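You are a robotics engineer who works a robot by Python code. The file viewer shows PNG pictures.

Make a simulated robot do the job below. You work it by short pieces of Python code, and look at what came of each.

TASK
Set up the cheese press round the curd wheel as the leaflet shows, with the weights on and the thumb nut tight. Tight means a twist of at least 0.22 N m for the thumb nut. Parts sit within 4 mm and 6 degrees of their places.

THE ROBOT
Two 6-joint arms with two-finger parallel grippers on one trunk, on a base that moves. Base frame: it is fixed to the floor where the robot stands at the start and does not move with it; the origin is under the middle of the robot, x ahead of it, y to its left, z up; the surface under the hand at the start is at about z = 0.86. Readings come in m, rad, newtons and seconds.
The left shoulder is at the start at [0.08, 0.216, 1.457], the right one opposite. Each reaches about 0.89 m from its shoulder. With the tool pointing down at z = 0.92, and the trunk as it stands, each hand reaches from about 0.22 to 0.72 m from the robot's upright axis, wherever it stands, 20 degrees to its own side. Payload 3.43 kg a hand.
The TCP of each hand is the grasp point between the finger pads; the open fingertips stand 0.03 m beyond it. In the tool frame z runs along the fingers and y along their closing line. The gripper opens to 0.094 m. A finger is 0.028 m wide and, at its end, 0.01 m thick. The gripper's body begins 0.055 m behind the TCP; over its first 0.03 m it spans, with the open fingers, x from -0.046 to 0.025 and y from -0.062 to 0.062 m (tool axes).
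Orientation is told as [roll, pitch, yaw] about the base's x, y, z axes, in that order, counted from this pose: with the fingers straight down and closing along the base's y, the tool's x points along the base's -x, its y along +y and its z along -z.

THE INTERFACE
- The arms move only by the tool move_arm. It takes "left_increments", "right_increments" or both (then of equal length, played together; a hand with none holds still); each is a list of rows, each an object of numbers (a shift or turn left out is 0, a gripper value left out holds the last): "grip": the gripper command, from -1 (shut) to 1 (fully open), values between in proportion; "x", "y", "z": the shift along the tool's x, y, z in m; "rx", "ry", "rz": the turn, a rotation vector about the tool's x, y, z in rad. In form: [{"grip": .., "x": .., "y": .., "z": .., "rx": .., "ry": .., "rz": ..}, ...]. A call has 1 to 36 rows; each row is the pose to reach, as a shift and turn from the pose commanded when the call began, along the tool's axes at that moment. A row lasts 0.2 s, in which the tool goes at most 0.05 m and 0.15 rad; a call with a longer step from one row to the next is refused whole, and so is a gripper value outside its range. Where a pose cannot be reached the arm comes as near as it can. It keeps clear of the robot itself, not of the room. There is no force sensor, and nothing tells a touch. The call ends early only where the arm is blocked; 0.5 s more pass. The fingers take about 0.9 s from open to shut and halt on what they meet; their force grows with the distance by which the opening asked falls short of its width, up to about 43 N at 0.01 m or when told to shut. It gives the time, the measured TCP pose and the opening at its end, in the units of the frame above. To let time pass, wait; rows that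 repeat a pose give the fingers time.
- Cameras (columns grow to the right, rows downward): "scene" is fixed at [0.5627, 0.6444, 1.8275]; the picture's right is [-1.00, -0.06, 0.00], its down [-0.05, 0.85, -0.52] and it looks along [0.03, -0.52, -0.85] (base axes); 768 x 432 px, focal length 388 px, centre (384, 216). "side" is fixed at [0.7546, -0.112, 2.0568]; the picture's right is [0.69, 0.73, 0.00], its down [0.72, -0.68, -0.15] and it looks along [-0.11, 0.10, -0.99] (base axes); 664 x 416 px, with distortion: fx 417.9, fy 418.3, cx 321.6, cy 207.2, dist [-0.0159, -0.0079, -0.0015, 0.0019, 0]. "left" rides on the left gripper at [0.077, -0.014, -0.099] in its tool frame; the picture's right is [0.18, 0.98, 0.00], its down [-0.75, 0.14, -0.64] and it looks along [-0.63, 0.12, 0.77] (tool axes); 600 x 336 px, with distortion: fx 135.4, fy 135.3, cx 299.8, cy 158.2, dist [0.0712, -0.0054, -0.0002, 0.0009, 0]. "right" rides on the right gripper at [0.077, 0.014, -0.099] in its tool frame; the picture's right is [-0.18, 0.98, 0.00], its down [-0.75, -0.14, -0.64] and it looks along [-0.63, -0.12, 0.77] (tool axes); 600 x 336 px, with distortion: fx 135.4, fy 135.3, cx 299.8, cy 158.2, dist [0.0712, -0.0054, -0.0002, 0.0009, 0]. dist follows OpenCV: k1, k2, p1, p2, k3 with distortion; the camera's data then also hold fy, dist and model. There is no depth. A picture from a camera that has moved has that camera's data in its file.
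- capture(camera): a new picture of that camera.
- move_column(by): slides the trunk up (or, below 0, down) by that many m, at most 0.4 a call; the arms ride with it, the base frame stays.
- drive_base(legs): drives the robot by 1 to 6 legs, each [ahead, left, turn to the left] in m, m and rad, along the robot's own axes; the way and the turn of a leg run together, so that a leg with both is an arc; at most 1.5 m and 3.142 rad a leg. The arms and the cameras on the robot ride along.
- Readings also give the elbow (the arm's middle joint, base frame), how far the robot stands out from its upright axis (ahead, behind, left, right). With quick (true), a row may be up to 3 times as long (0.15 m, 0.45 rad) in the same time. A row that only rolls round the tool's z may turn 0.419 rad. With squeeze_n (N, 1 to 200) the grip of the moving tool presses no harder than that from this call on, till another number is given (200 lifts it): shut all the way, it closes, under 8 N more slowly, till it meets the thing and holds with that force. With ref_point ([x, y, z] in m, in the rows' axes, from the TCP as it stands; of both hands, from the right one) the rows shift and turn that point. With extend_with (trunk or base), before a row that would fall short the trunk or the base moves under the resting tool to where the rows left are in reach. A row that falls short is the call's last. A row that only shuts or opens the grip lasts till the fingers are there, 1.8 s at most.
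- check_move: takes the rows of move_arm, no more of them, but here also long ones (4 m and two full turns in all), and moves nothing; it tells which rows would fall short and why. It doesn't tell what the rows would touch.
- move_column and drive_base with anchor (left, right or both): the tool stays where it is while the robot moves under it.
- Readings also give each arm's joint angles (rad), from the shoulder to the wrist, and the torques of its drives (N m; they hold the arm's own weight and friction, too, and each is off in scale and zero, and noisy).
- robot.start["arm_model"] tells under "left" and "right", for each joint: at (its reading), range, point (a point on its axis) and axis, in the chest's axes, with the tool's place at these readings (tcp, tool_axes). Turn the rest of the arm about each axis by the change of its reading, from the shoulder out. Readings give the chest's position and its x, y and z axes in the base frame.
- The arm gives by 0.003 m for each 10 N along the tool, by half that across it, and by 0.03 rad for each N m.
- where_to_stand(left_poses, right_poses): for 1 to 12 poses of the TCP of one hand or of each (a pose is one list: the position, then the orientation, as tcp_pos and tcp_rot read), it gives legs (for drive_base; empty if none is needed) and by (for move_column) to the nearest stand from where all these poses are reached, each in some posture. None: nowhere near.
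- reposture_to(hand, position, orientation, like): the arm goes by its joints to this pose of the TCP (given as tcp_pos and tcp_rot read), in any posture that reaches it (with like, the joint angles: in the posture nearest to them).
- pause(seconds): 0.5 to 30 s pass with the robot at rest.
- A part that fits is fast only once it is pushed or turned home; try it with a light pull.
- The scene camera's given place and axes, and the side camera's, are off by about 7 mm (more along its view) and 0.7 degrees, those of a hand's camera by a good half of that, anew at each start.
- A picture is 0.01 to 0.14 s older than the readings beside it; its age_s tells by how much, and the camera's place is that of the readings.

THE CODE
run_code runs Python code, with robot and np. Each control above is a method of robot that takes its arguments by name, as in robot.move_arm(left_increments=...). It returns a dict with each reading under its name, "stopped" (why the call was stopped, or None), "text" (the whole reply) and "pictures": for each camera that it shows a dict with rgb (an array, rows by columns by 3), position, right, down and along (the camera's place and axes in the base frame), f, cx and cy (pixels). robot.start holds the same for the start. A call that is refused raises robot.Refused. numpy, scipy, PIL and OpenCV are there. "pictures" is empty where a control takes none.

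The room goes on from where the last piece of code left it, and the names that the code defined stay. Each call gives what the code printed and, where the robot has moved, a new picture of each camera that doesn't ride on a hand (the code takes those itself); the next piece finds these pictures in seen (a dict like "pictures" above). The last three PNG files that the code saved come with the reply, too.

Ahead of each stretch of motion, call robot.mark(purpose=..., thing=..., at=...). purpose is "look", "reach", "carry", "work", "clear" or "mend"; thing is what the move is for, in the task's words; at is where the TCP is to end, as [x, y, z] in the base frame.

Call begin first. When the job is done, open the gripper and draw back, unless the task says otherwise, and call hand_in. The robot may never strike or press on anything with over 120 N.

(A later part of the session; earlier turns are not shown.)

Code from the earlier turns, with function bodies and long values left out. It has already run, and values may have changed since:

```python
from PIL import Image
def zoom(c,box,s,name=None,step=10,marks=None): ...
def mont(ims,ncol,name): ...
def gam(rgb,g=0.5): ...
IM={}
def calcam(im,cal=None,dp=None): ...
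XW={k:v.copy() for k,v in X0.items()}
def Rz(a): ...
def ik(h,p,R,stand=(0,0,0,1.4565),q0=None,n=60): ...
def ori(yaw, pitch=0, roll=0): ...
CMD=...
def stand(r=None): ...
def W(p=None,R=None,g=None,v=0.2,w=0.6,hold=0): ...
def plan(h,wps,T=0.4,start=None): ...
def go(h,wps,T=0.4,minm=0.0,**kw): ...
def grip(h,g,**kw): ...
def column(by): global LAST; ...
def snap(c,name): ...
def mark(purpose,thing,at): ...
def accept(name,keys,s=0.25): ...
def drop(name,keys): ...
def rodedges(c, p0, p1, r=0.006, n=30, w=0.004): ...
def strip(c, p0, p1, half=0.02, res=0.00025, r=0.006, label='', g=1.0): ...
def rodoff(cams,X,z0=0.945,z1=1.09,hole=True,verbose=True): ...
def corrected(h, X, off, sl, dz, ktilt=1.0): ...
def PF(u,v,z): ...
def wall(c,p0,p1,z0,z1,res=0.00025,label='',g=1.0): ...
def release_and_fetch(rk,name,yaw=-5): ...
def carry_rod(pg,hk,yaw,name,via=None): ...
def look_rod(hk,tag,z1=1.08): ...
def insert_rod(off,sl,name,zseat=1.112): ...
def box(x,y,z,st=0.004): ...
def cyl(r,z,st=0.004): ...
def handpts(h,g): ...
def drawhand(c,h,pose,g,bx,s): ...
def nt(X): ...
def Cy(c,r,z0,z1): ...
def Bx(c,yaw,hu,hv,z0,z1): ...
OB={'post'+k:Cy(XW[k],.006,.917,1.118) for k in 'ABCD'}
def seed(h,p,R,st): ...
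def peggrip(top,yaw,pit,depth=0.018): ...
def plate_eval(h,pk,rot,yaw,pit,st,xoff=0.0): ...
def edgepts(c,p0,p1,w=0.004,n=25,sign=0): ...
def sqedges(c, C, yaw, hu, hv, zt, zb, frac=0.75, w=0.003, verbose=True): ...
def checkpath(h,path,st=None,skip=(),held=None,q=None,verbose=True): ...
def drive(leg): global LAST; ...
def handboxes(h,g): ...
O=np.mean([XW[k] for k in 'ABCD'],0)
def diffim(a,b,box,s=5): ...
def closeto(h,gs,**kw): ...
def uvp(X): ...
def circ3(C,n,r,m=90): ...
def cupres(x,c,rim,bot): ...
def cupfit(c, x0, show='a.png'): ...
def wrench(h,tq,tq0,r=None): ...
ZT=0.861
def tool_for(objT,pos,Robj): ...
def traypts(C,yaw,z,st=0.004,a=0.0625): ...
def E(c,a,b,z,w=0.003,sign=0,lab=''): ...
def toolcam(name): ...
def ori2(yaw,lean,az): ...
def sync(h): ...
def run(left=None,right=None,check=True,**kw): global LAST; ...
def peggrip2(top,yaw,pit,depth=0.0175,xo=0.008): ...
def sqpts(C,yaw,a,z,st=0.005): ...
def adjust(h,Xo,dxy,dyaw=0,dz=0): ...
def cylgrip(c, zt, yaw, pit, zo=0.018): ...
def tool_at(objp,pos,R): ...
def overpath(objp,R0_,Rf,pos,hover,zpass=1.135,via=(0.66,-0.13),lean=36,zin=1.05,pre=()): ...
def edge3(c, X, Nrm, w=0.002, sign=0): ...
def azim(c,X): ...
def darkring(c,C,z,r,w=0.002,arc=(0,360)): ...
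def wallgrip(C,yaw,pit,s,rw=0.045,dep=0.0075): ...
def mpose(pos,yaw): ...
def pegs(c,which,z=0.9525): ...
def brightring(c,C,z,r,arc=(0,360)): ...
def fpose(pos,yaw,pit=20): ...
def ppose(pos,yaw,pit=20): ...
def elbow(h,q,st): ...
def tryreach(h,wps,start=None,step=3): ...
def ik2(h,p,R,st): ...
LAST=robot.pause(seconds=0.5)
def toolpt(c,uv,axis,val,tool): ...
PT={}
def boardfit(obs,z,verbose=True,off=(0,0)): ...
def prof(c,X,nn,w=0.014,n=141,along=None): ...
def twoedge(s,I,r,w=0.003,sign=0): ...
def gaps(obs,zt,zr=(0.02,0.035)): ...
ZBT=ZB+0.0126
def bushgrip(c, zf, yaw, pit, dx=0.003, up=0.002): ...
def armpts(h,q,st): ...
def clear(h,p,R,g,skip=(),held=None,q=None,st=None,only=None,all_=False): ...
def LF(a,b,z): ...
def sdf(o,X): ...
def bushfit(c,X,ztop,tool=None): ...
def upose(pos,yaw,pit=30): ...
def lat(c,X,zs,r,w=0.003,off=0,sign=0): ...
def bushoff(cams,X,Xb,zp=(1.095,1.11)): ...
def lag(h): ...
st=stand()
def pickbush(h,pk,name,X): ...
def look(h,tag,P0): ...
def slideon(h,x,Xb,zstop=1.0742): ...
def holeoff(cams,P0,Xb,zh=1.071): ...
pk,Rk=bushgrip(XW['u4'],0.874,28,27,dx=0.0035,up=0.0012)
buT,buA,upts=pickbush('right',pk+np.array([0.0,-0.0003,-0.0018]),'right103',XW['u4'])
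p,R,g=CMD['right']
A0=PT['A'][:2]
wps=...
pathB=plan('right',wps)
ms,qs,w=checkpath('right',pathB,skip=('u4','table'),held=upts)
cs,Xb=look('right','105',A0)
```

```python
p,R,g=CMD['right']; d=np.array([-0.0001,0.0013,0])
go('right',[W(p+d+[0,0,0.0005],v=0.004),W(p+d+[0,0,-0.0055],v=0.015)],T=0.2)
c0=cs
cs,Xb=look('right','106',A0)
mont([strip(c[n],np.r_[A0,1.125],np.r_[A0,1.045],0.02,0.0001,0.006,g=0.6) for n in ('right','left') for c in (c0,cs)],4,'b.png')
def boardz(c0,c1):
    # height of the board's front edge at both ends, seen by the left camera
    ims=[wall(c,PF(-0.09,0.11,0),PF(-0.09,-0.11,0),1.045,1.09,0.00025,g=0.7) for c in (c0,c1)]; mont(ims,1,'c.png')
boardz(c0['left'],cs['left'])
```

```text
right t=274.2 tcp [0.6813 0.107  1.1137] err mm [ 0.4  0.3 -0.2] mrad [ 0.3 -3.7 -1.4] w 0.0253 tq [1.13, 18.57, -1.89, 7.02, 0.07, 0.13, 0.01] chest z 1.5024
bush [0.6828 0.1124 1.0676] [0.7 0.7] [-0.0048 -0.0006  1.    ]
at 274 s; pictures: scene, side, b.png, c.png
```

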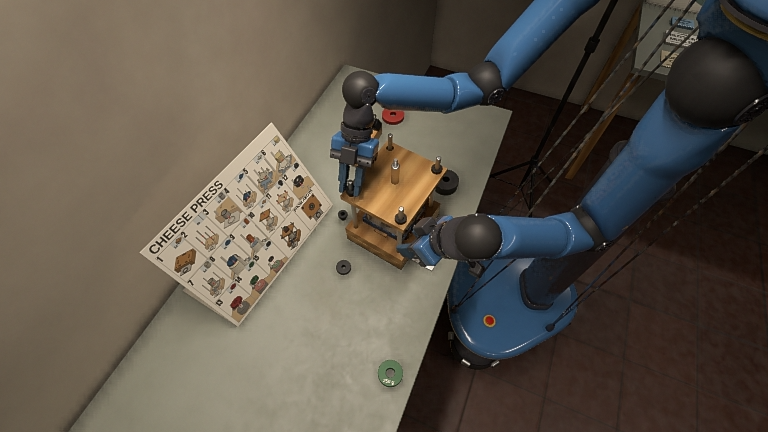

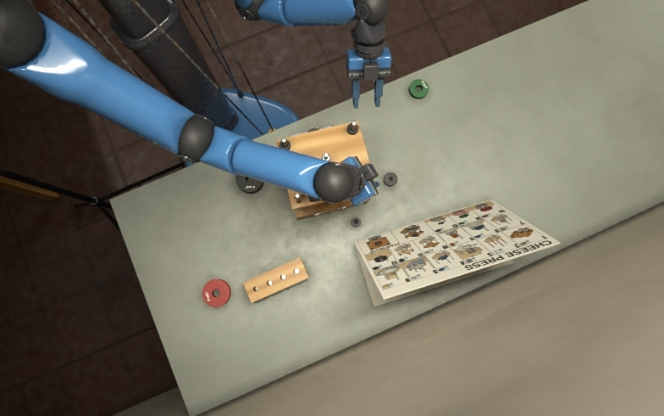

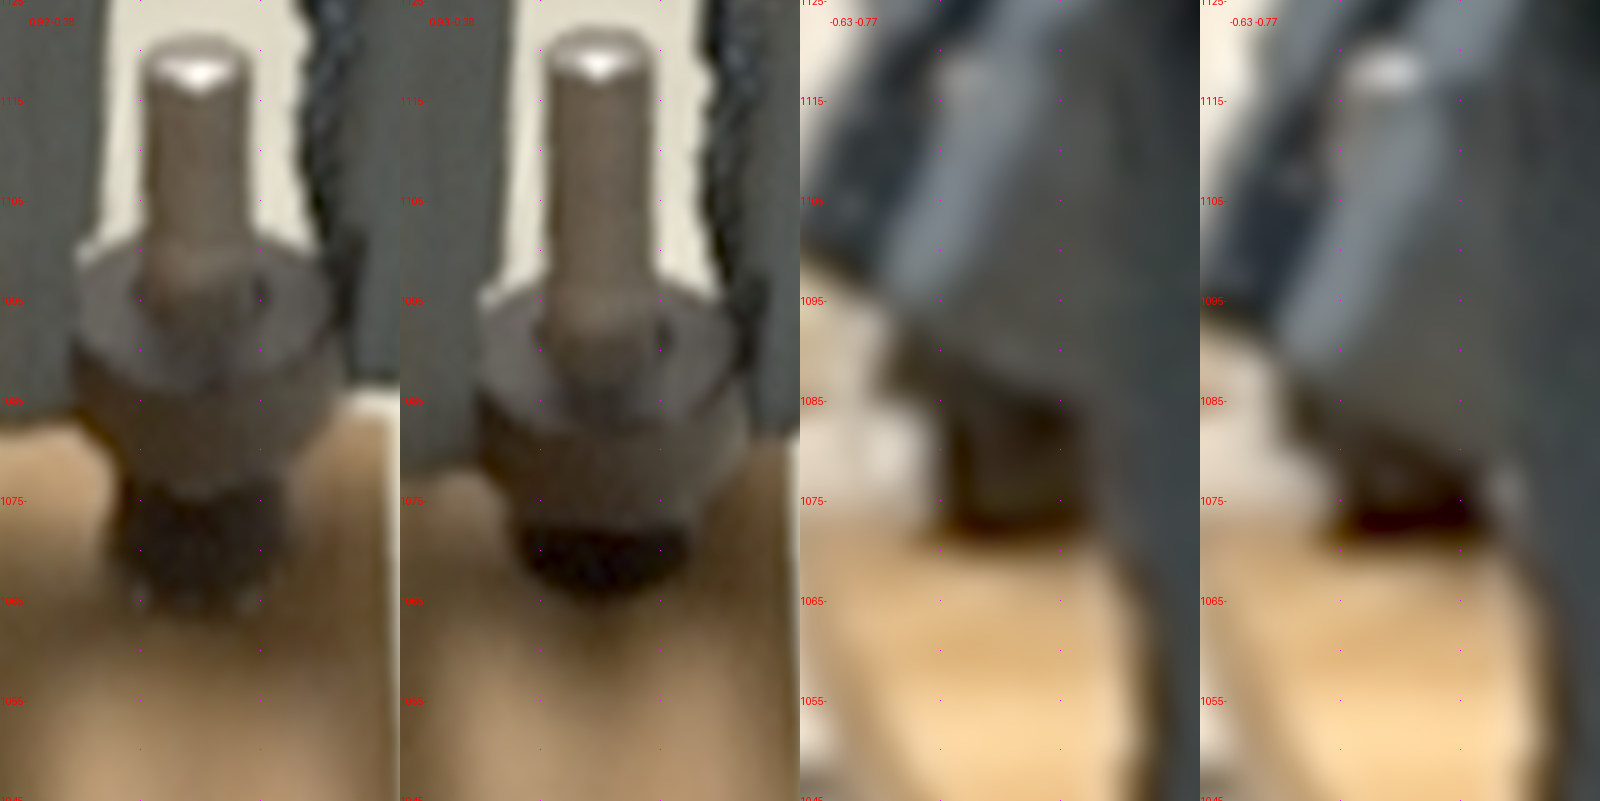

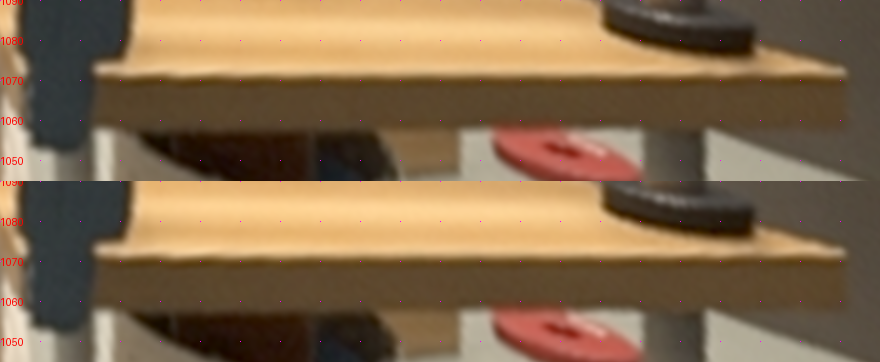

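```python
st=stand(); st2=(*st[:3],st[3]-0.045)
OB['u4']=Cy(A0,0.0135,ZBT,ZBT+0.011)
p,R,g=CMD['right']; pe=p+[0,0,-0.007]
for yw,pt in ((77,48),(80,46),(75,50),(80,49)):
    pk,Rk=bushgrip(XW['u2'],0.874,yw,pt,dx=0.001,up=-0.003)
    f=Rz(np.radians(yw))[:,0]
    w1=[W(pe+[0,0,0.062],g=0.038,v=0.13),W([0.735,-0.01,1.15],ori(yw,40),v=0.2),W(pk-0.05*f+[0.01,0,0.145],Rk,v=0.2)]
    path1=plan('right',w1,start=[pe,R,0.038]); print(yw,pt); ms,qs,w=checkpath('right',path1,skip=('u4',))
    s2=[path1[-1][0]-[0,0,0.045],Rk,0.038]
    w2=[W(pk-0.02*f+[0,0,0.04],v=0.12),W(pk+[0,0,0.02],v=0.06),W(pk,v=0.06)]
    path2=plan('right',w2,start=s2); ms,qs,w=checkpath('right',path2,st2,skip=('u2',),q=qs[-1])
pl,Rl,_=CMD['left']; ql,ml=ik('left',pl,Rl,st2,LAST['left_joint angles']); print('left anchored',ml)
ql,ml=ik('left',pl-[0,0,0.045],Rl,st2,LAST['left_joint angles']); print('left riding',clear('left',pl-[0,0,0.045],Rl,0.042,q=ql,st=st2),clear('left',pl-[0,0,0.02],Rl,0.042))
```

```text
77 48
right 11 rows; ik margin 0.27 at 3; board 10@0 postA 13@0 spindle 28@0 postB 39@0 orange 63@0 mould 74@0 leaf 76@10
right 9 rows; ik margin 0.31 at 8; base 12@7 table 12@8 rack 13@8 leaf 16@8 board 20@8 rib0 36@5 tray 38@6
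80 46
right 11 rows; ik margin 0.27 at 3; board 10@0 postA 13@0 spindle 28@0 postB 39@0 orange 63@0 leaf 73@10 mould 74@0
right 9 rows; ik margin 0.23 at 8; table 12@8 base 12@7 rack 16@8 leaf 16@8 board 18@8 rib0 36@7 tray 38@6
75 50
right 11 rows; ik margin 0.27 at 3; board 10@0 postA 13@0 spindle 28@0 postB 39@0 orange 64@0 mould 74@0 leaf 77@10
right 9 rows; ik margin 0.34 at 8; base 12@7 table 12@8 leaf 16@8 rack 16@8 board 22@7 rib0 35@6 tray 38@6
80 49
right 11 rows; ik margin 0.27 at 3; board 10@0 postA 13@0 spindle 28@0 postB 39@0 orange 63@0 leaf 73@10 mould 74@0
right 9 rows; ik margin 0.17 at 8; rack 10@8 table 12@8 base 12@7 leaf 15@8 board 25@8 rib0 36@6 tray 39@6
left anchored 0.07479966507230063
left riding (np.float64(0.02279574916066852), 'board') (np.float64(0.02119204561967054), 'board')
at 274 s; pictures: none, as the robot has not moved
```

```python
yw,pt=76,48.5
pk,Rk=bushgrip(XW['u2'],0.874,yw,pt,dx=0.001,up=-0.003); f=Rz(np.radians(yw))[:,0]
go('right',[W(pe,v=0.02)],T=0.2)
mark('clear','bush',pe+[0,0,0.062])
grip('right',0.038)
mark('reach','bush',pk)
go('right',[W(pe+[0,0,0.062],g=0.038,v=0.13),W([0.735,-0.01,1.15],ori(yw,40),v=0.2),W(pk-0.05*f+[0.01,0,0.145],Rk,v=0.2)])
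cL=snap('left','left107'); cS=snap('scene','scene107')
mont([strip(c,np.r_[PT[k][:2],1.125],np.r_[PT[k][:2],1.055],0.02,0.00015,0.006,k,g=0.6) for c in (cL,cS) for k in 'ABC'],6,'b.png')
column(-0.045)
cR=snap('right','right107')
Image.fromarray(gam(cR['rgb'],0.8)).resize((1200,672),Image.BICUBIC).save('a.png')
Fh,Fo,Fs=bushfit(cR,XW['u2'],0.884); print(XW['u2'])
```

```text
right t=275.2 tcp [0.6806 0.107  1.1079] err mm [-0.2  0.3  1. ] mrad [ 1.3 -3.9 -2.5] w 0.0253 tq [1.2, 18.96, -1.72, 6.74, -0.08, 0.09, -0.01] chest z 1.5024
right t=276.3 tcp [0.6798 0.1055 1.1063] err mm [-1.  -1.2 -0.6] mrad [ 0.4 -2.6 -1.7] w 0.0383 tq [-0.21, 19.77, -1.85, 7.04, 0.32, 0.44, -0.02] chest z 1.5024
right t=278.9 tcp [ 0.7221 -0.0121  1.0493] err mm [-1.4 -1.4  2.3] mrad [-2.  -4.5  0.1] w 0.0383 tq [-0.7, 18.26, -2.07, 7.35, 0.75, 0.42, 0.05] chest z 1.5021
left t=280.1 tcp [0.5296 0.2555 1.0646] err mm [-0.4  0.5 -0.4] mrad [ 0.5 -0.8  3.9] w 0.0416 tq [-0.86, 7.56, 0.85, 8.44, 0.47, 0.85, 0.0] chest z 1.46
right t=280.1 tcp [ 0.7217 -0.0123  1.006 ] err mm [-1.9 -1.6  4. ] mrad [-2.7 -4.1 -0.2] w 0.0383 tq [-0.14, 17.88, -1.86, 7.1, 0.84, 0.47, -0.05] chest z 1.46
hole [0.7291 0.0533 0.884 ] 6.3 far edge [0.7299 0.0534] foot [0.7291 0.0532] 0.11
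[0.7292 0.0522 0.8824]
at 280 s; pictures: scene, side, b.png, a.png
```

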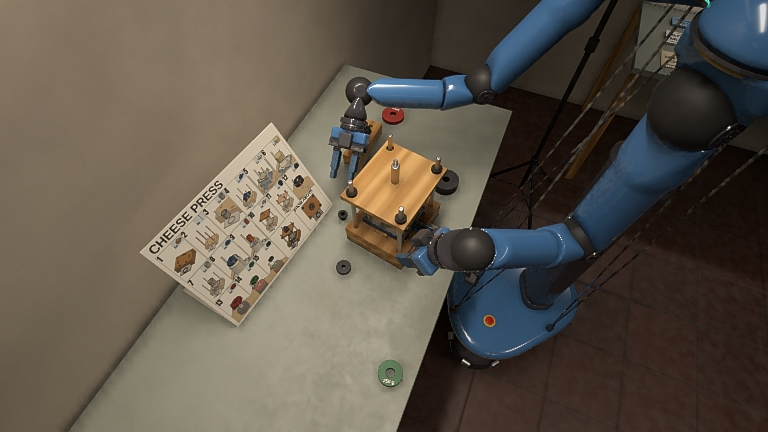

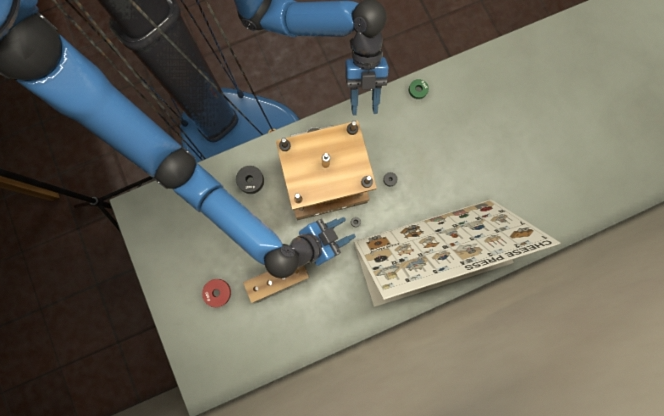

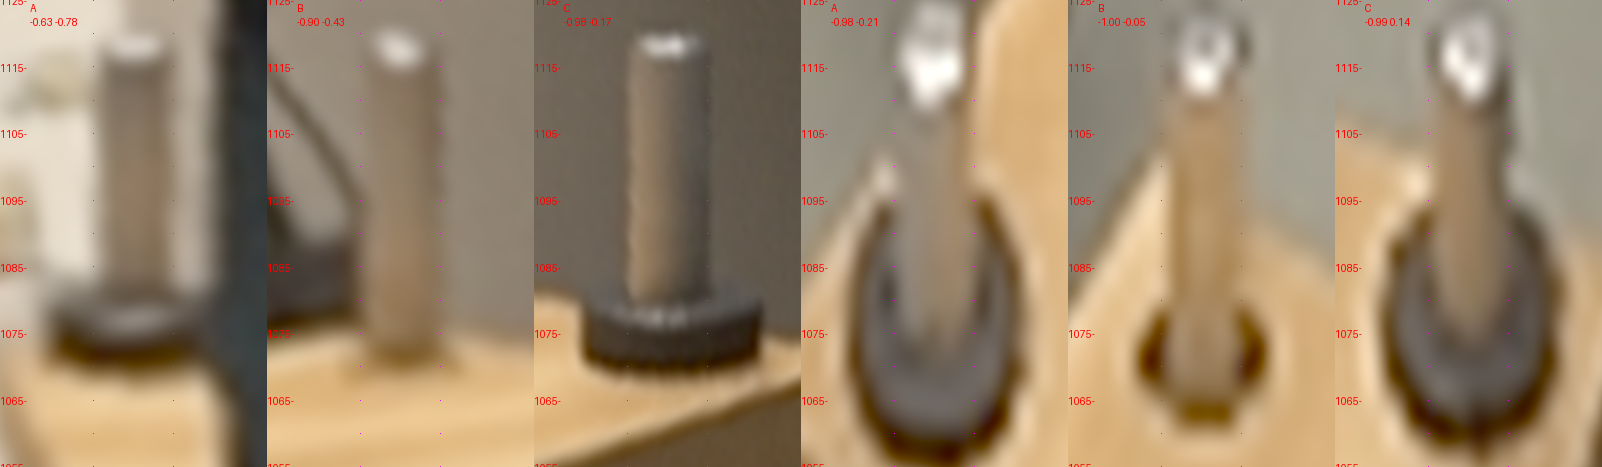

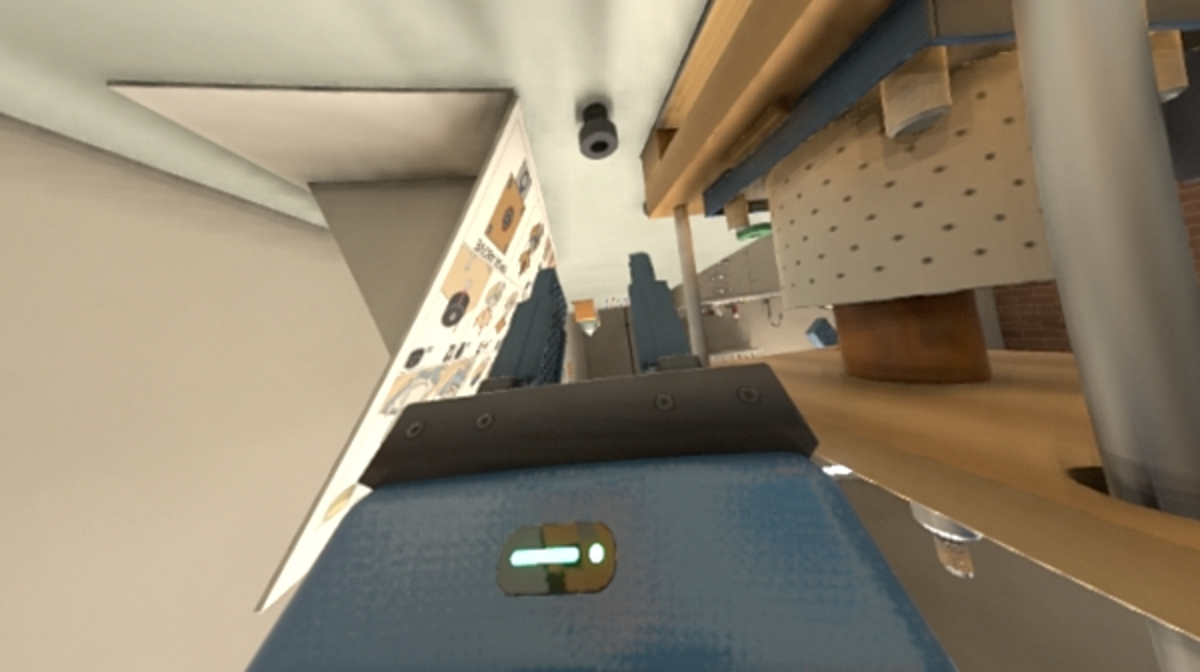

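```python
b_=np.array([0.0012,0.0015,-0.002])
w2=[W(pk+b_-0.02*f+[0,0,0.045],v=0.12),W(pk+b_+[0,0,0.018],v=0.06)]
path2=plan('right',w2); ms,qs,w=checkpath('right',path2)
run(right=path2)
cR=snap('right','right108')
Image.fromarray(gam(cR['rgb'],0.8)).resize((1200,672),Image.BICUBIC).save('b.png')
Fh,Fo,Fs=bushfit(cR,XW['u2'],0.884); print(XW['u2'],pk)
```

```text
right 8 rows; ik margin 0.41 at 7; u2 6@7 base 13@7 board 19@7 leaf 24@7 rack 24@7 table 28@7 rib0 36@6
right t=281.9 tcp [0.7265 0.0367 0.9208] err mm [-0.3 -2.6  2.8] mrad [-0.1 -3.   0.7] w 0.0383 tq [0.08, 18.8, -1.93, 7.24, 0.74, 0.15, 0.05] chest z 1.46
hole [0.7284 0.0536 0.884 ] 5.4 far edge [0.7323 0.0543] foot [0.7296 0.054 ] 0.1
[0.7292 0.0522 0.8824] [0.7256 0.0377 0.902 ]
at 282 s; pictures: scene, side, b.png
```

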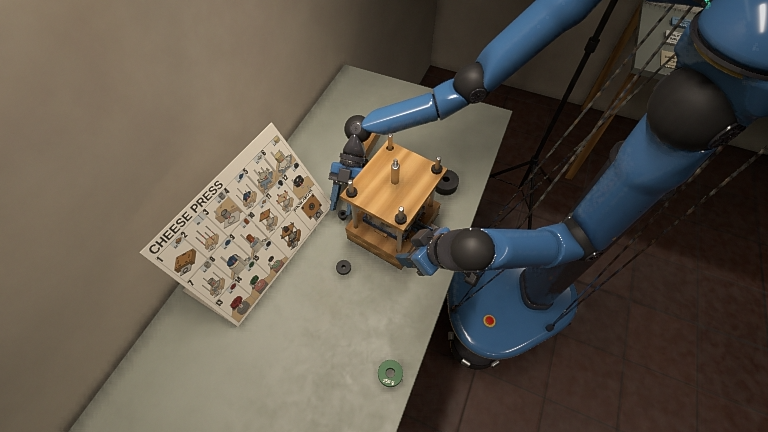

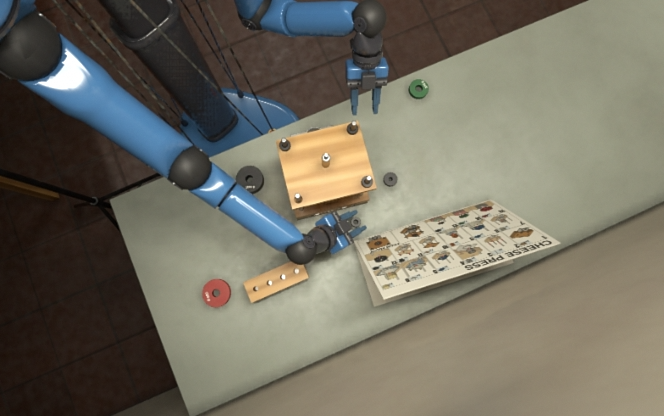

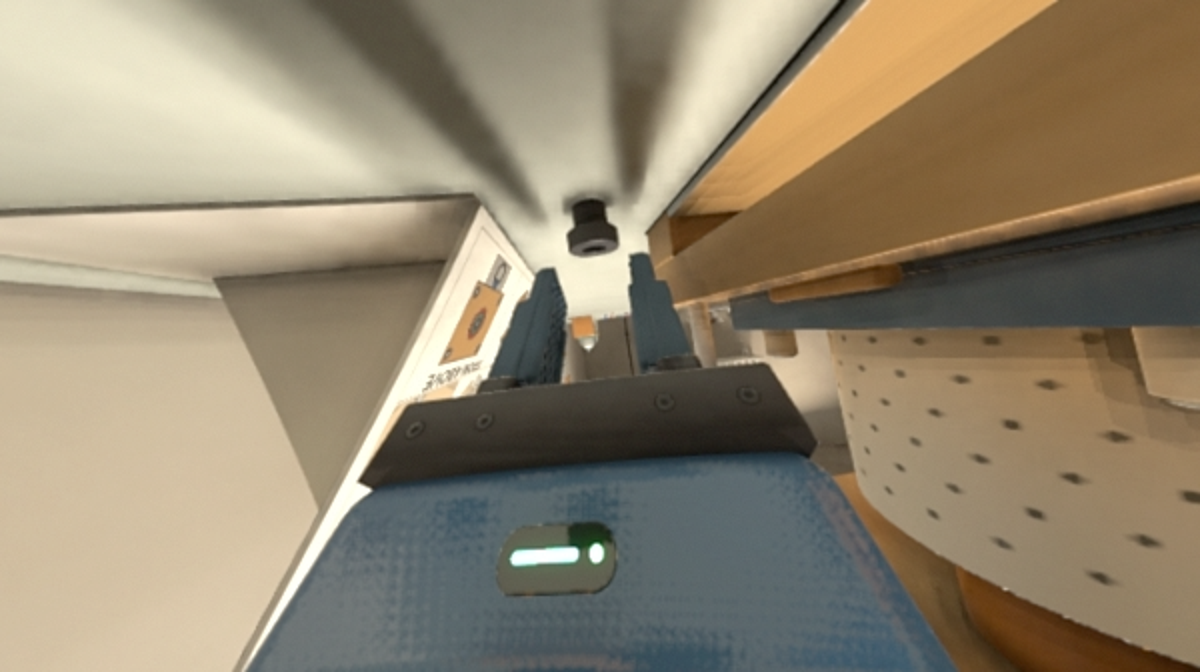

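```python
p,R,g=CMD['right']
buT,buA,upts=pickbush('right',p+np.array([-0.0006,0.0014,-0.0178]),'right109',XW['u2'])
cS=snap('scene','scene109'); cD=snap('side','side109')
p,R=IM['right109']['tool']; print(R.T@(np.array([0.7293,0.0532,ZT])-p))
mont([zoom(gam(cS['rgb'],0.7),(320,185,365,230),12),zoom(gam(cD['rgb'],0.7),(333,200,378,245),12)],2,'b.png')
```

```text
right t=283.3 tcp [0.7247 0.0397 0.9029] err mm [-1.5 -0.9  2.7] mrad [-2.2 -1.4  0.5] w 0.0383 tq [0.04, 19.92, -2.17, 6.51, 0.84, 0.13, 0.0] chest z 1.46
right t=284.4 tcp [0.7246 0.0398 0.9033] err mm [-1.6 -0.8  3. ] mrad [-0.2 -1.7 -0.8] w 0.0267 tq [0.07, 18.63, -1.84, 6.54, 0.6, 0.06, 0.01] chest z 1.46
hole [0.7264 0.0505 0.884 ] 6.1 far edge [0.7284 0.0527] foot [0.7272 0.0517] 0.29
in hand [ 0.0227 -0.0002  0.0376]
[ 0.0214 -0.0017  0.0391]
at 284 s; pictures: scene, side, a.png, b.png
```

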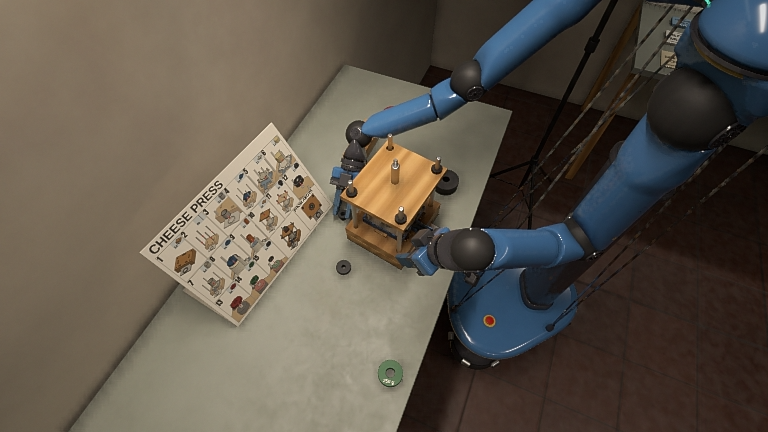

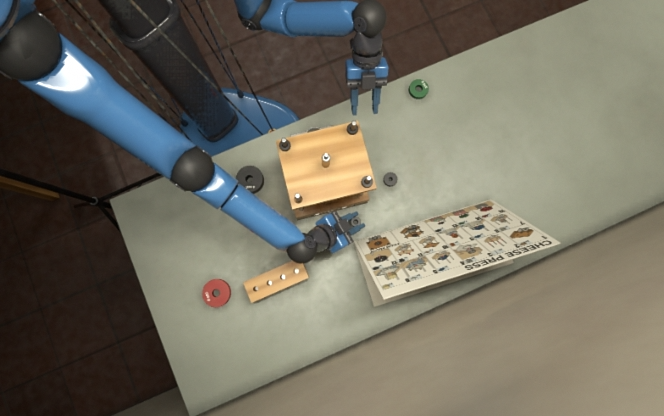

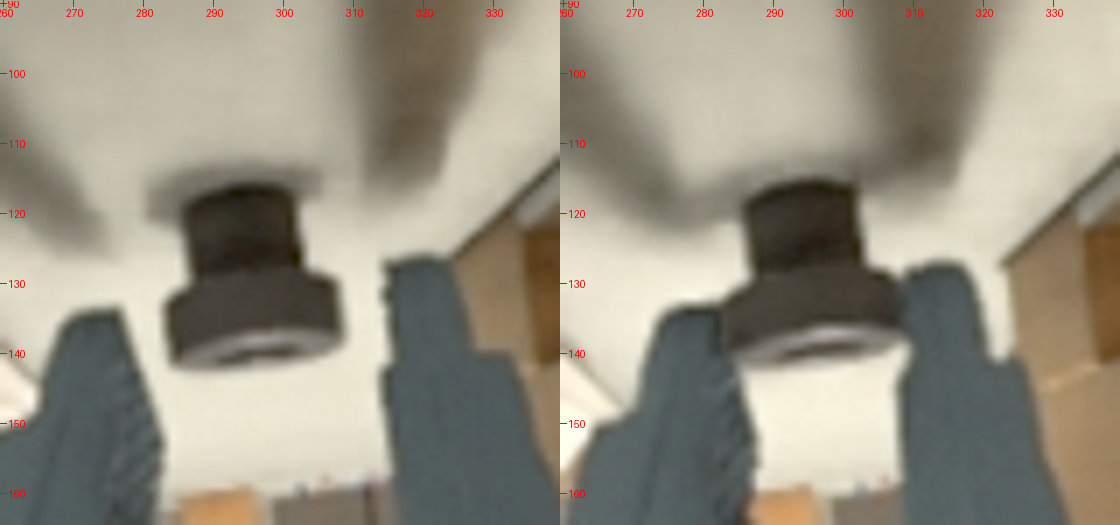

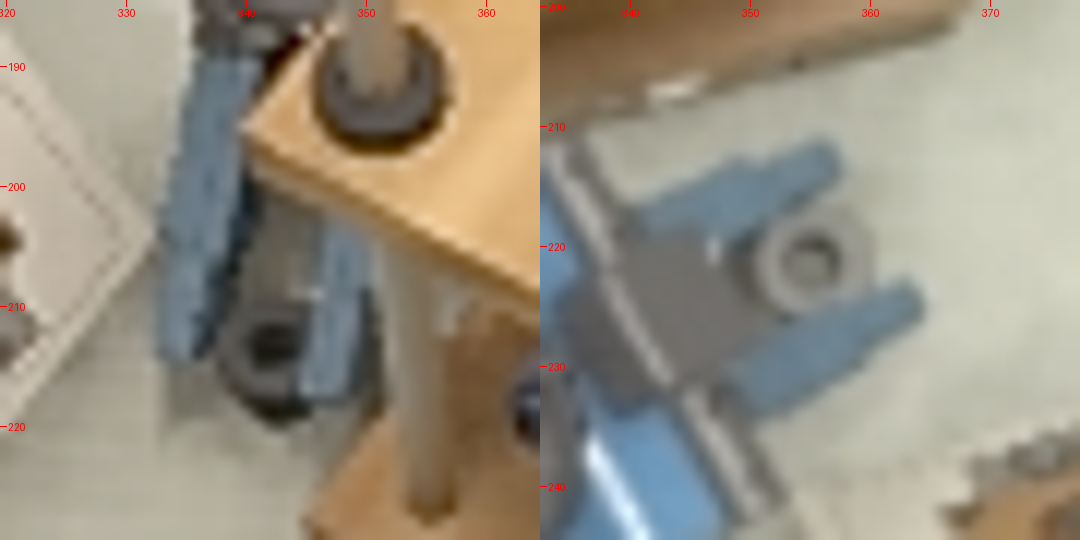

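```python
buT=np.array([0.0216,-0.0003,0.0389])
p,R,g=CMD['right']; B0_=PT['B'][:2]
w1=[W(p-0.003*f+[0,0,0.02],v=0.06),W(p-0.025*f+[0.002,0,0.055],v=0.1),W(p-0.06*f+[0.008,0,0.11],v=0.14)]
path1=plan('right',w1); ms,qs,w=checkpath('right',path1,skip=('u2','table'),held=upts)
assert min(v[0] for v in w.values())>0.008
s2=[path1[-1][0]+[0,0,0.045],R,g]; st3=(*stand()[:3],stand()[3]+0.044)
w2=[W(*upose([0.69,-0.05,1.11],55,48.5),v=0.18),W(*upose(np.r_[B0_,1.138]+[0.02,-0.008,0],33,48.5),v=0.16),W(*upose(np.r_[B0_,1.123],30,48.5),v=0.05)]
path2=plan('right',w2,start=s2); ms,qs,w=checkpath('right',path2,st3,skip=('u2','table'),held=upts,q=qs[-1])
assert ms.min()>0.03 and min(v[0] for v in w.values())>0.004
mark('carry','bush',upose(np.r_[B0_,ZBT-0.013],30,48.5)[0])
run(right=path1)
column(0.045)
run(right=plan('right',w2))
cs,Xb=look('right','110',B0_)
mont([strip(cs[n],np.r_[B0_,1.16],np.r_[B0_,1.06],0.025,0.00015,0.006,g=0.6) for n in ('right','left','scene')],3,'b.png')
x=bushoff([cs['right'],cs['left']],B0_,Xb)
```

```text
right 9 rows; ik margin 0.28 at 0; rack 17@0 board 18@0 base 20@0 leaf 25@0 held-leaf 32@0 held-base 35@0 rib0 37@0
right 11 rows; ik margin 0.30 at 10; held-postB 5@10 postB 17@10 board 41@0 held-board 53@10 spindle 74@10 held-spindle 86@10 u4 88@0
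right t=286.7 tcp [ 0.7183 -0.0183  1.0138] err mm [-1.4 -0.7  3.5] mrad [-1.3 -2.7  0.2] w 0.0267 tq [0.26, 18.32, -1.73, 6.59, 0.94, 0.4, -0.04] chest z 1.46
left t=287.8 tcp [0.5311 0.2554 1.1083] err mm [ 1.1  0.4 -1.7] mrad [0.2 0.3 3.5] w 0.0416 tq [-1.12, 8.46, 1.12, 9.17, 0.53, 0.6, 0.15] chest z 1.5017
right t=287.8 tcp [ 0.7199 -0.0194  1.058 ] err mm [ 0.2 -1.8  2.8] mrad [-2.2 -2.3  0.8] w 0.0267 tq [-0.05, 17.44, -1.47, 7.63, 0.86, 0.26, 0.01] chest z 1.5017
right t=290.5 tcp [ 0.5849 -0.0431  1.1695] err mm [-1.2  0.4  4.6] mrad [-4.  -2.2 -1.7] w 0.0267 tq [-0.32, 8.35, -1.67, 7.12, 0.07, 1.02, -0.02] chest z 1.5017
bush [ 0.5978 -0.0359  1.1276] [-1.3  0.5] [-0.0017  0.0022  1.    ]
n [-0.38  0.92] post 1.15 r 5.8 stem 0.57 r 9.0 diff -0.58
n [0.9  0.43] post -1.34 r 4.3 stem -1.47 r 8.9 diff -0.13
bush - post (x,y) mm [ 0.13 -0.58]
at 290 s; pictures: scene, side, b.png
```

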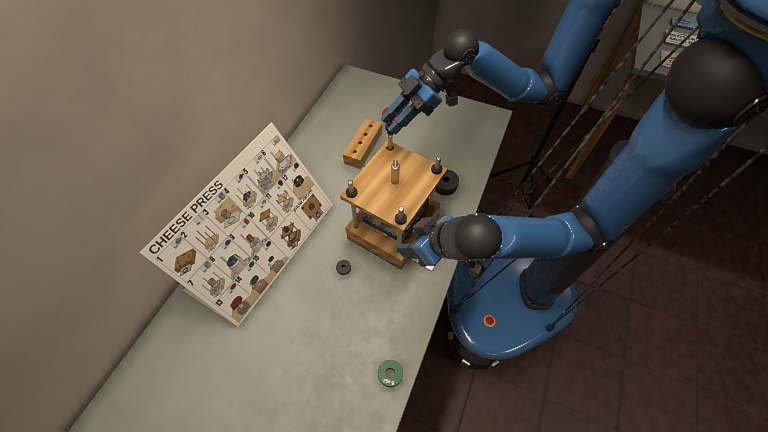

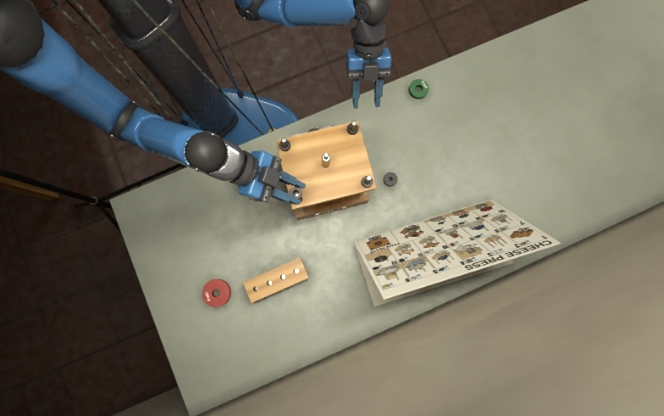

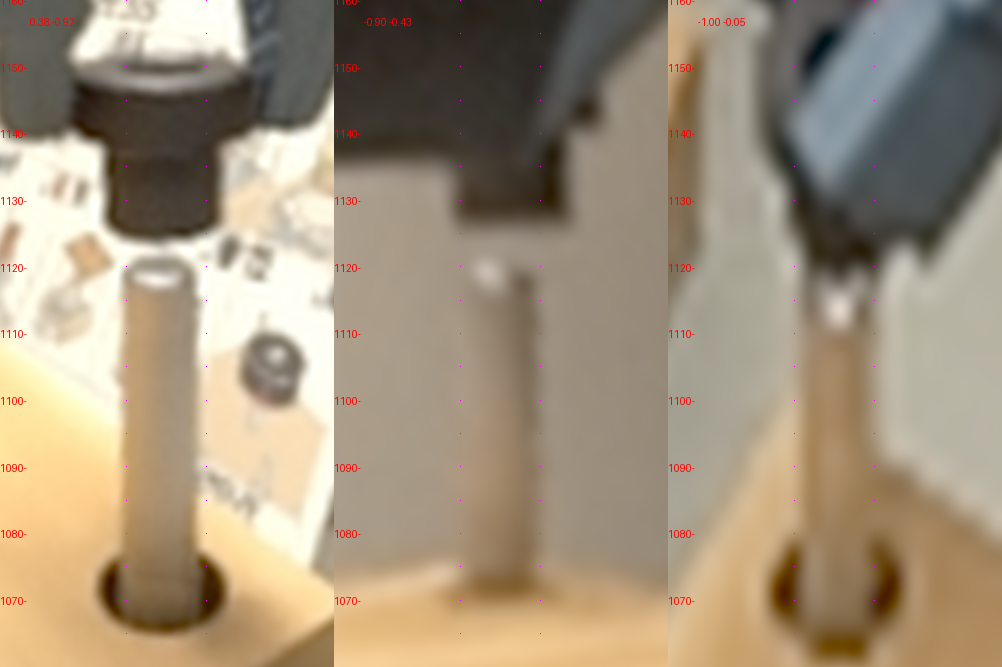

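```python
slideon('right',np.array([-0.0012,-0.001]),Xb,zstop=1.0755)
cs,Xb=look('right','111',B0_)
mont([strip(cs[n],np.r_[B0_,1.125],np.r_[B0_,1.055],0.02,0.0001,0.006,g=0.6) for n in ('right','left','scene')],3,'b.png')
x=holeoff([cs['right'],cs['left']],B0_,Xb)
```

```text
right t=291.9 tcp [ 0.5872 -0.043   1.1536] err mm [ 0.1 -0.4  2.7] mrad [-4.4 -1.7  0.2] w 0.0267 tq [0.07, 8.37, -1.72, 6.91, 0.05, 1.07, -0.06] chest z 1.5017
right t=293.6 tcp [ 0.5871 -0.0422  1.1167] err mm [-0.1  0.4  3.9] mrad [-5.3 -2.8 -1.1] w 0.0266 tq [-0.01, 7.94, -2.14, 7.19, 0.12, 1.05, -0.06] chest z 1.5012
bush [ 0.6001 -0.0361  1.0752] [1.1 0.2] [-0.0028  0.0028  1.    ]
n [-0.39  0.92] stem -0.49 r 8.9 hole -0.22 r 9.4 post 0.21 r 5.7
n [0.9  0.43] stem 0.39 r 8.7 hole -0.36 r 9.1 post -0.65 r 7.8
stem - hole (x,y) mm [0.81 0.05]
at 294 s; pictures: scene, side, b.png
```

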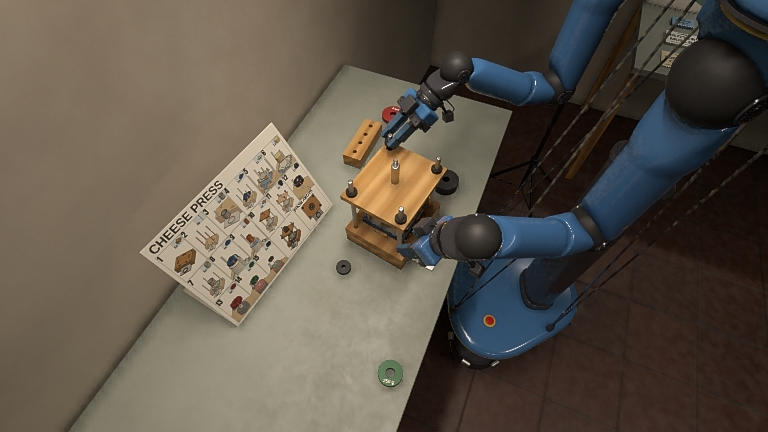

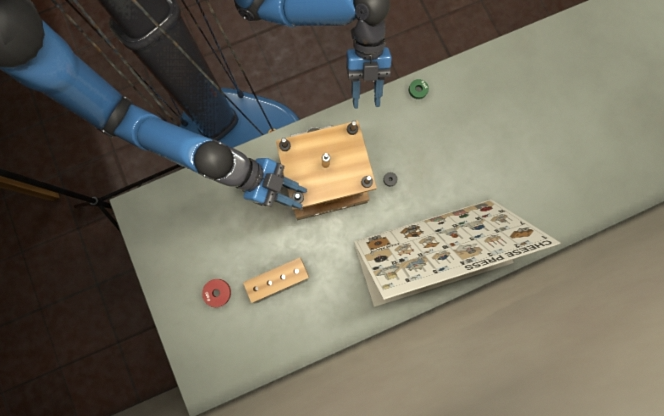

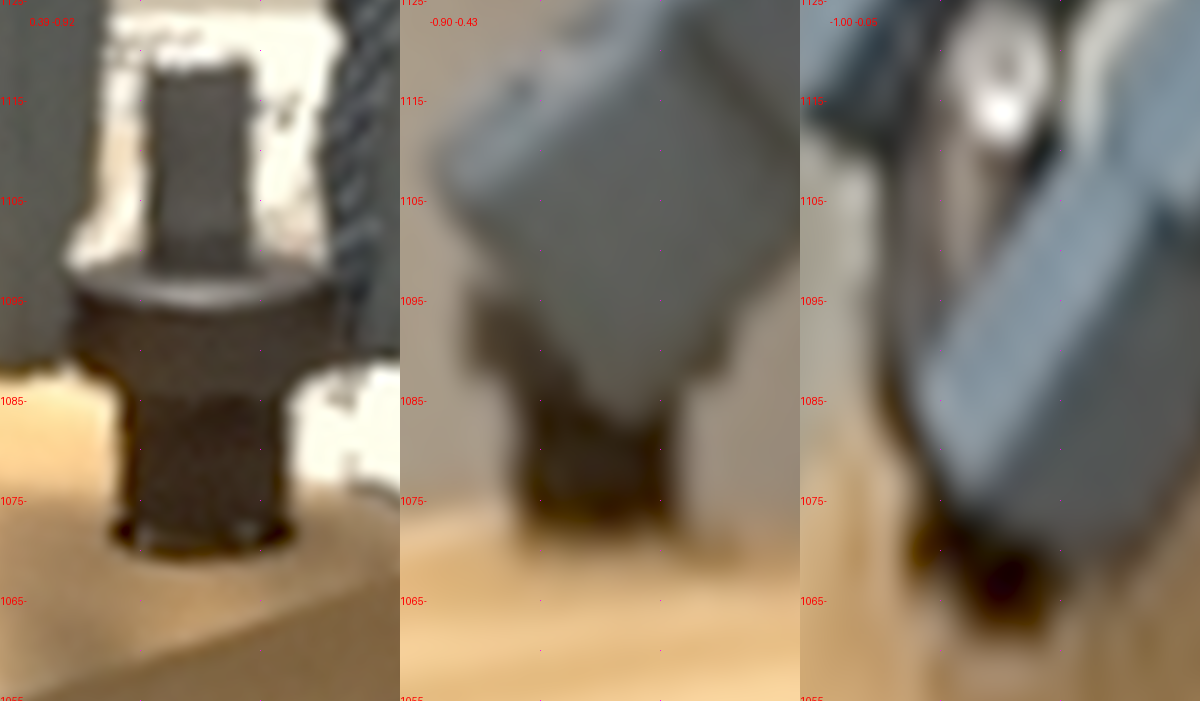

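```python
p,R,g=CMD['right']; d=np.array([-0.0007,0.0,0])
go('right',[W(p+d+[0,0,-0.001],v=0.005),W(p+d+[0,0,-0.0075],v=0.015)],T=0.2)
c0=cs
cs,Xb=look('right','112',B0_)
mont([strip(c[n],np.r_[B0_,1.125],np.r_[B0_,1.045],0.02,0.0001,0.006,g=0.6) for n in ('right','left') for c in (c0,cs)],4,'b.png')
boardz(c0['left'],cs['left'])
```

```text
right t=294.8 tcp [ 0.587  -0.0426  1.1091] err mm [0.5 0.1 3.7] mrad [-1.6 -4.5  0.7] w 0.0266 tq [0.83, 6.72, -1.82, 7.01, -0.47, 0.75, -0.1] chest z 1.5012
bush [ 0.5998 -0.0361  1.0672] [0.8 0.2] [-0.0038  0.0003  1.    ]
at 295 s; pictures: scene, side, b.png, c.png
```

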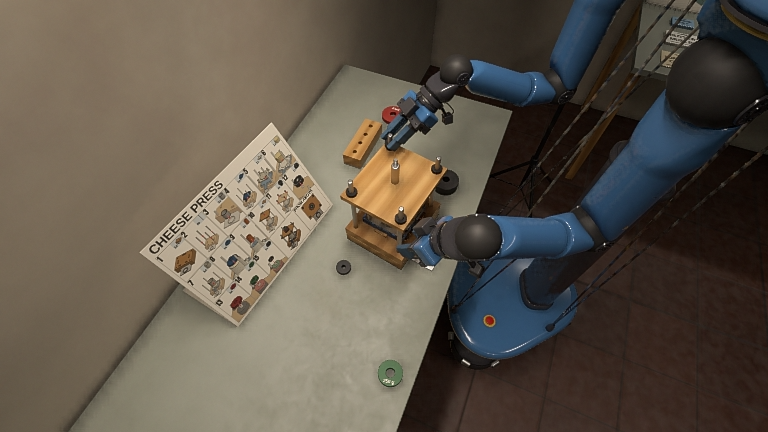

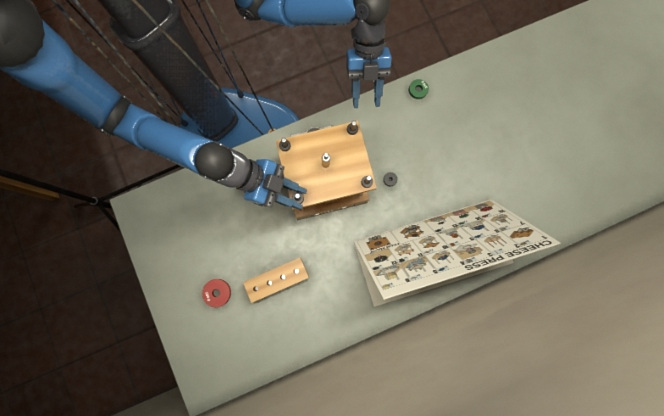

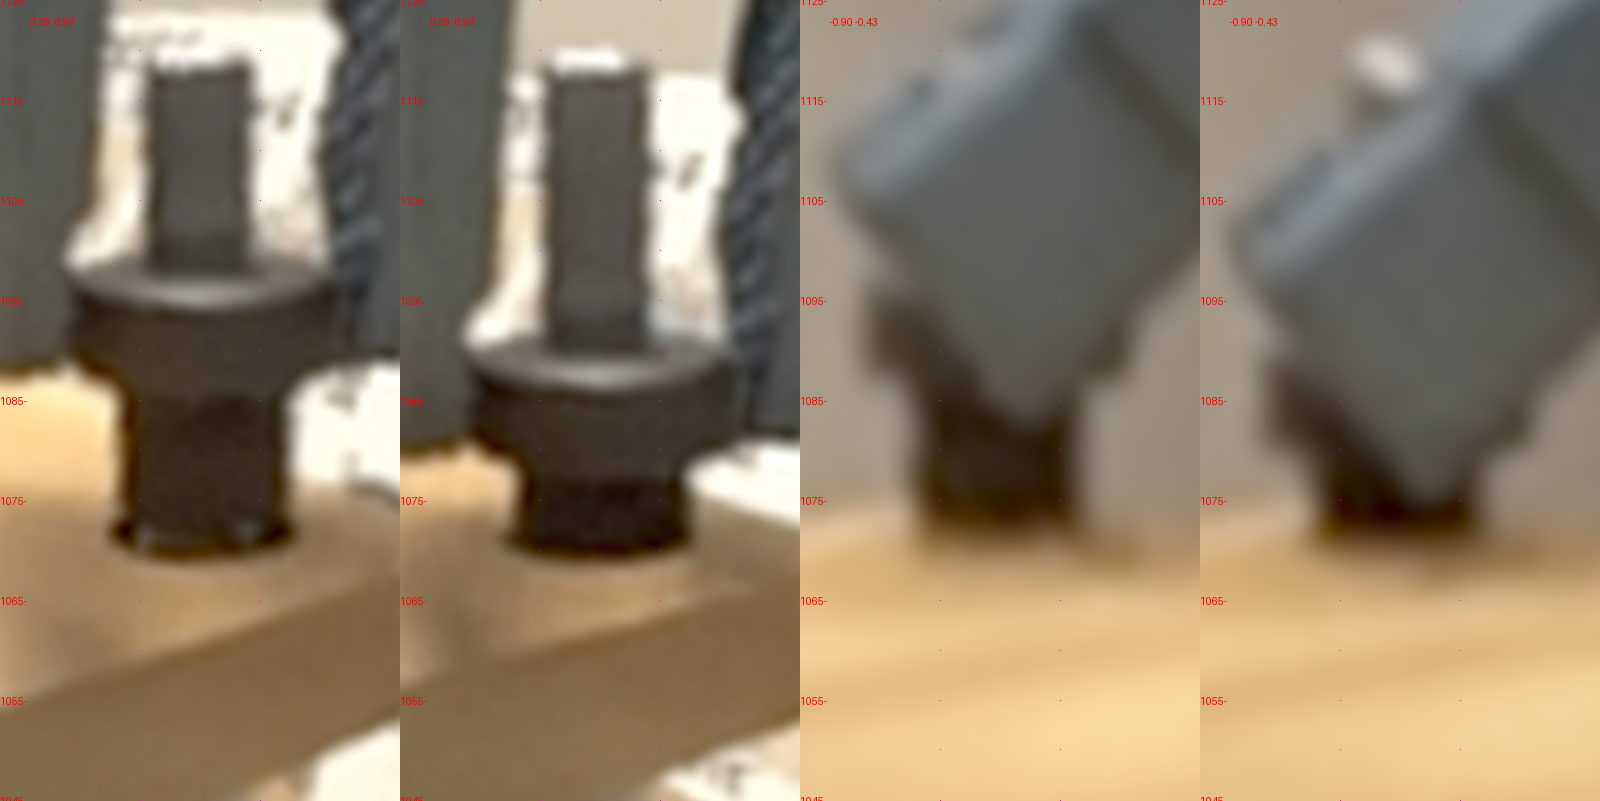

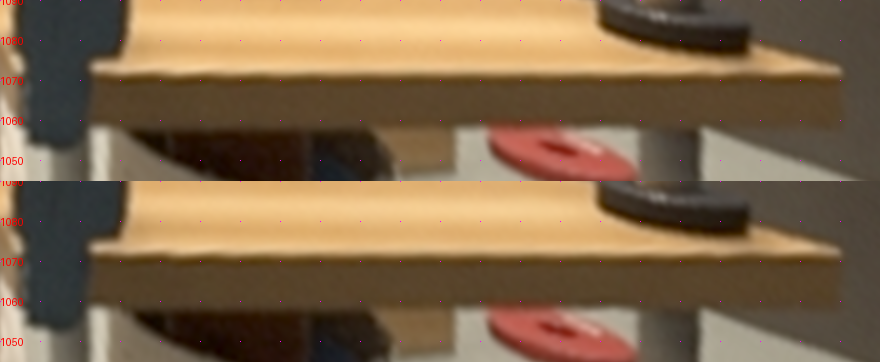

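```python
st=stand(); ZBT=1.0715
OB['u2']=Cy(B0_,0.0135,ZBT,ZBT+0.011); OB['spindle']=Cy(O,0.0095,ZBT,1.134); OB['stud']=Cy(O,0.004,1.134,1.155)
p,R,g=CMD['right']; pe=p+[0,0,-0.0045]
KC=XW['black'].copy()
for yw,pt,yf in ((20,33,40),(30,33,40),(40,33,40),(30,36,40)):
    pk,Rk=bushgrip(KC,ZT,yw,pt,dx=0.006,up=0.004)
    w1=[W(pe+[-0.012,-0.007,0.06],g=0.045,v=0.13),W([0.53,-0.125,1.13],ori(yw,42),0.07,v=0.18),W(pk+[0.025,-0.02,0.11],Rk,0.094,v=0.2),W(pk+[0,0,0.035],v=0.12)]
    path1=plan('right',w1,start=[pe,R,0.04]); print(yw,pt); ms,qs,w=checkpath('right',path1,skip=('u2',))
    wT=Rk.T@(np.r_[KC[:2],ZT]-pk); wpts=(cyl(0.038,(0,0.029))+Rk@wT)@Rk
    def wpose(pos,yaw,pit=None):
        R=ori(yaw,pt if pit is None else pit); return tool_at(wT,pos,R),R
    w2=[W(pk+[0.003,-0.003,0.04],v=0.1),W(*wpose([0.525,-0.16,1.03],20),v=0.17),W(*wpose([0.585,-0.125,1.15],20),v=0.17),W(*wpose(np.r_[O[:2],1.168]+[0,-0.03,0],yf),v=0.15),W(*wpose(np.r_[O[:2],1.161],yf),v=0.06)]
    path2=plan('right',w2,start=[pk,Rk,0.076]); ms,qs,w=checkpath('right',path2,skip=('black','table'),held=wpts,q=ik2('right',pk,Rk,st)[0]); print(np.round(ms,2))
    p2,R2=wpose(np.r_[O[:2],ZBT],yf); print(clear('right',p2,R2,0.09,skip=('board',),q=ik2('right',p2,R2,st)[0],st=st),tryreach('right',w1+[W(pk)]+w2,step=2)[:250])
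```

```text
20 33
right 15 rows; ik margin 0.17 at 5; board 7@0 postB 13@0 black 14@14 table 41@14 base 53@14 postC 61@0 orange 61@0
right 22 rows; ik margin 0.13 at 15; held-stud 11@17 stud 29@18 held-spindle 32@17 held-postB 37@13 spindle 41@19 postB 51@16 base 59@0
[0.65 0.61 0.55 0.48 0.42 0.37 0.32 0.29 0.25 0.23 0.21 0.2  0.15 0.13 0.13 0.13 0.13 0.14 0.15 0.16 0.18 0.18]
(np.float64(0.020989517838039352), 'stud') every row is in reach
30 33
right 15 rows; ik margin 0.19 at 5; board 7@0 postB 13@0 black 14@14 table 41@14 base 60@14 postC 61@0 orange 61@0
right 22 rows; ik margin 0.13 at 15; held-stud 11@17 stud 29@18 held-spindle 32@17 held-postB 37@13 spindle 41@19 postB 51@16 held-board 60@10
[0.64 0.61 0.55 0.48 0.42 0.37 0.32 0.29 0.25 0.22 0.21 0.2  0.15 0.13 0.13 0.13 0.13 0.14 0.15 0.16 0.18 0.18]
(np.float64(0.020989517838039352), 'stud') every row is in reach
40 33
right 14 rows; ik margin 0.21 at 5; board 7@0 postB 13@0 black 14@13 table 41@13 postC 61@0 orange 62@0 spindle 63@0
right 22 rows; ik margin 0.13 at 15; held-stud 11@17 stud 29@18 held-spindle 32@17 held-postB 37@13 spindle 41@19 postB 51@16 held-board 60@10
[0.66 0.62 0.55 0.49 0.43 0.37 0.33 0.29 0.25 0.22 0.21 0.2  0.15 0.13 0.13 0.13 0.13 0.14 0.15 0.16 0.18 0.18]
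(np.float64(0.020989517838039342), 'stud') every row is in reach
30 36
right 15 rows; ik margin 0.19 at 5; board 7@0 postB 13@0 black 14@14 table 41@14 postC 61@0 base 61@14 orange 61@0
right 22 rows; ik margin 0.18 at 11; held-stud 11@17 stud 30@18 held-spindle 32@17 held-postB 37@13 spindle 41@19 postB 51@16 held-board 60@10
[0.62 0.61 0.55 0.49 0.42 0.37 0.32 0.28 0.24 0.21 0.19 0.18 0.18 0.2  0.2  0.19 0.19 0.2  0.21 0.22 0.24 0.24]
(np.float64(0.022925081338870952), 'postB') every row is in reach
at 295 s; pictures: scene, side
```

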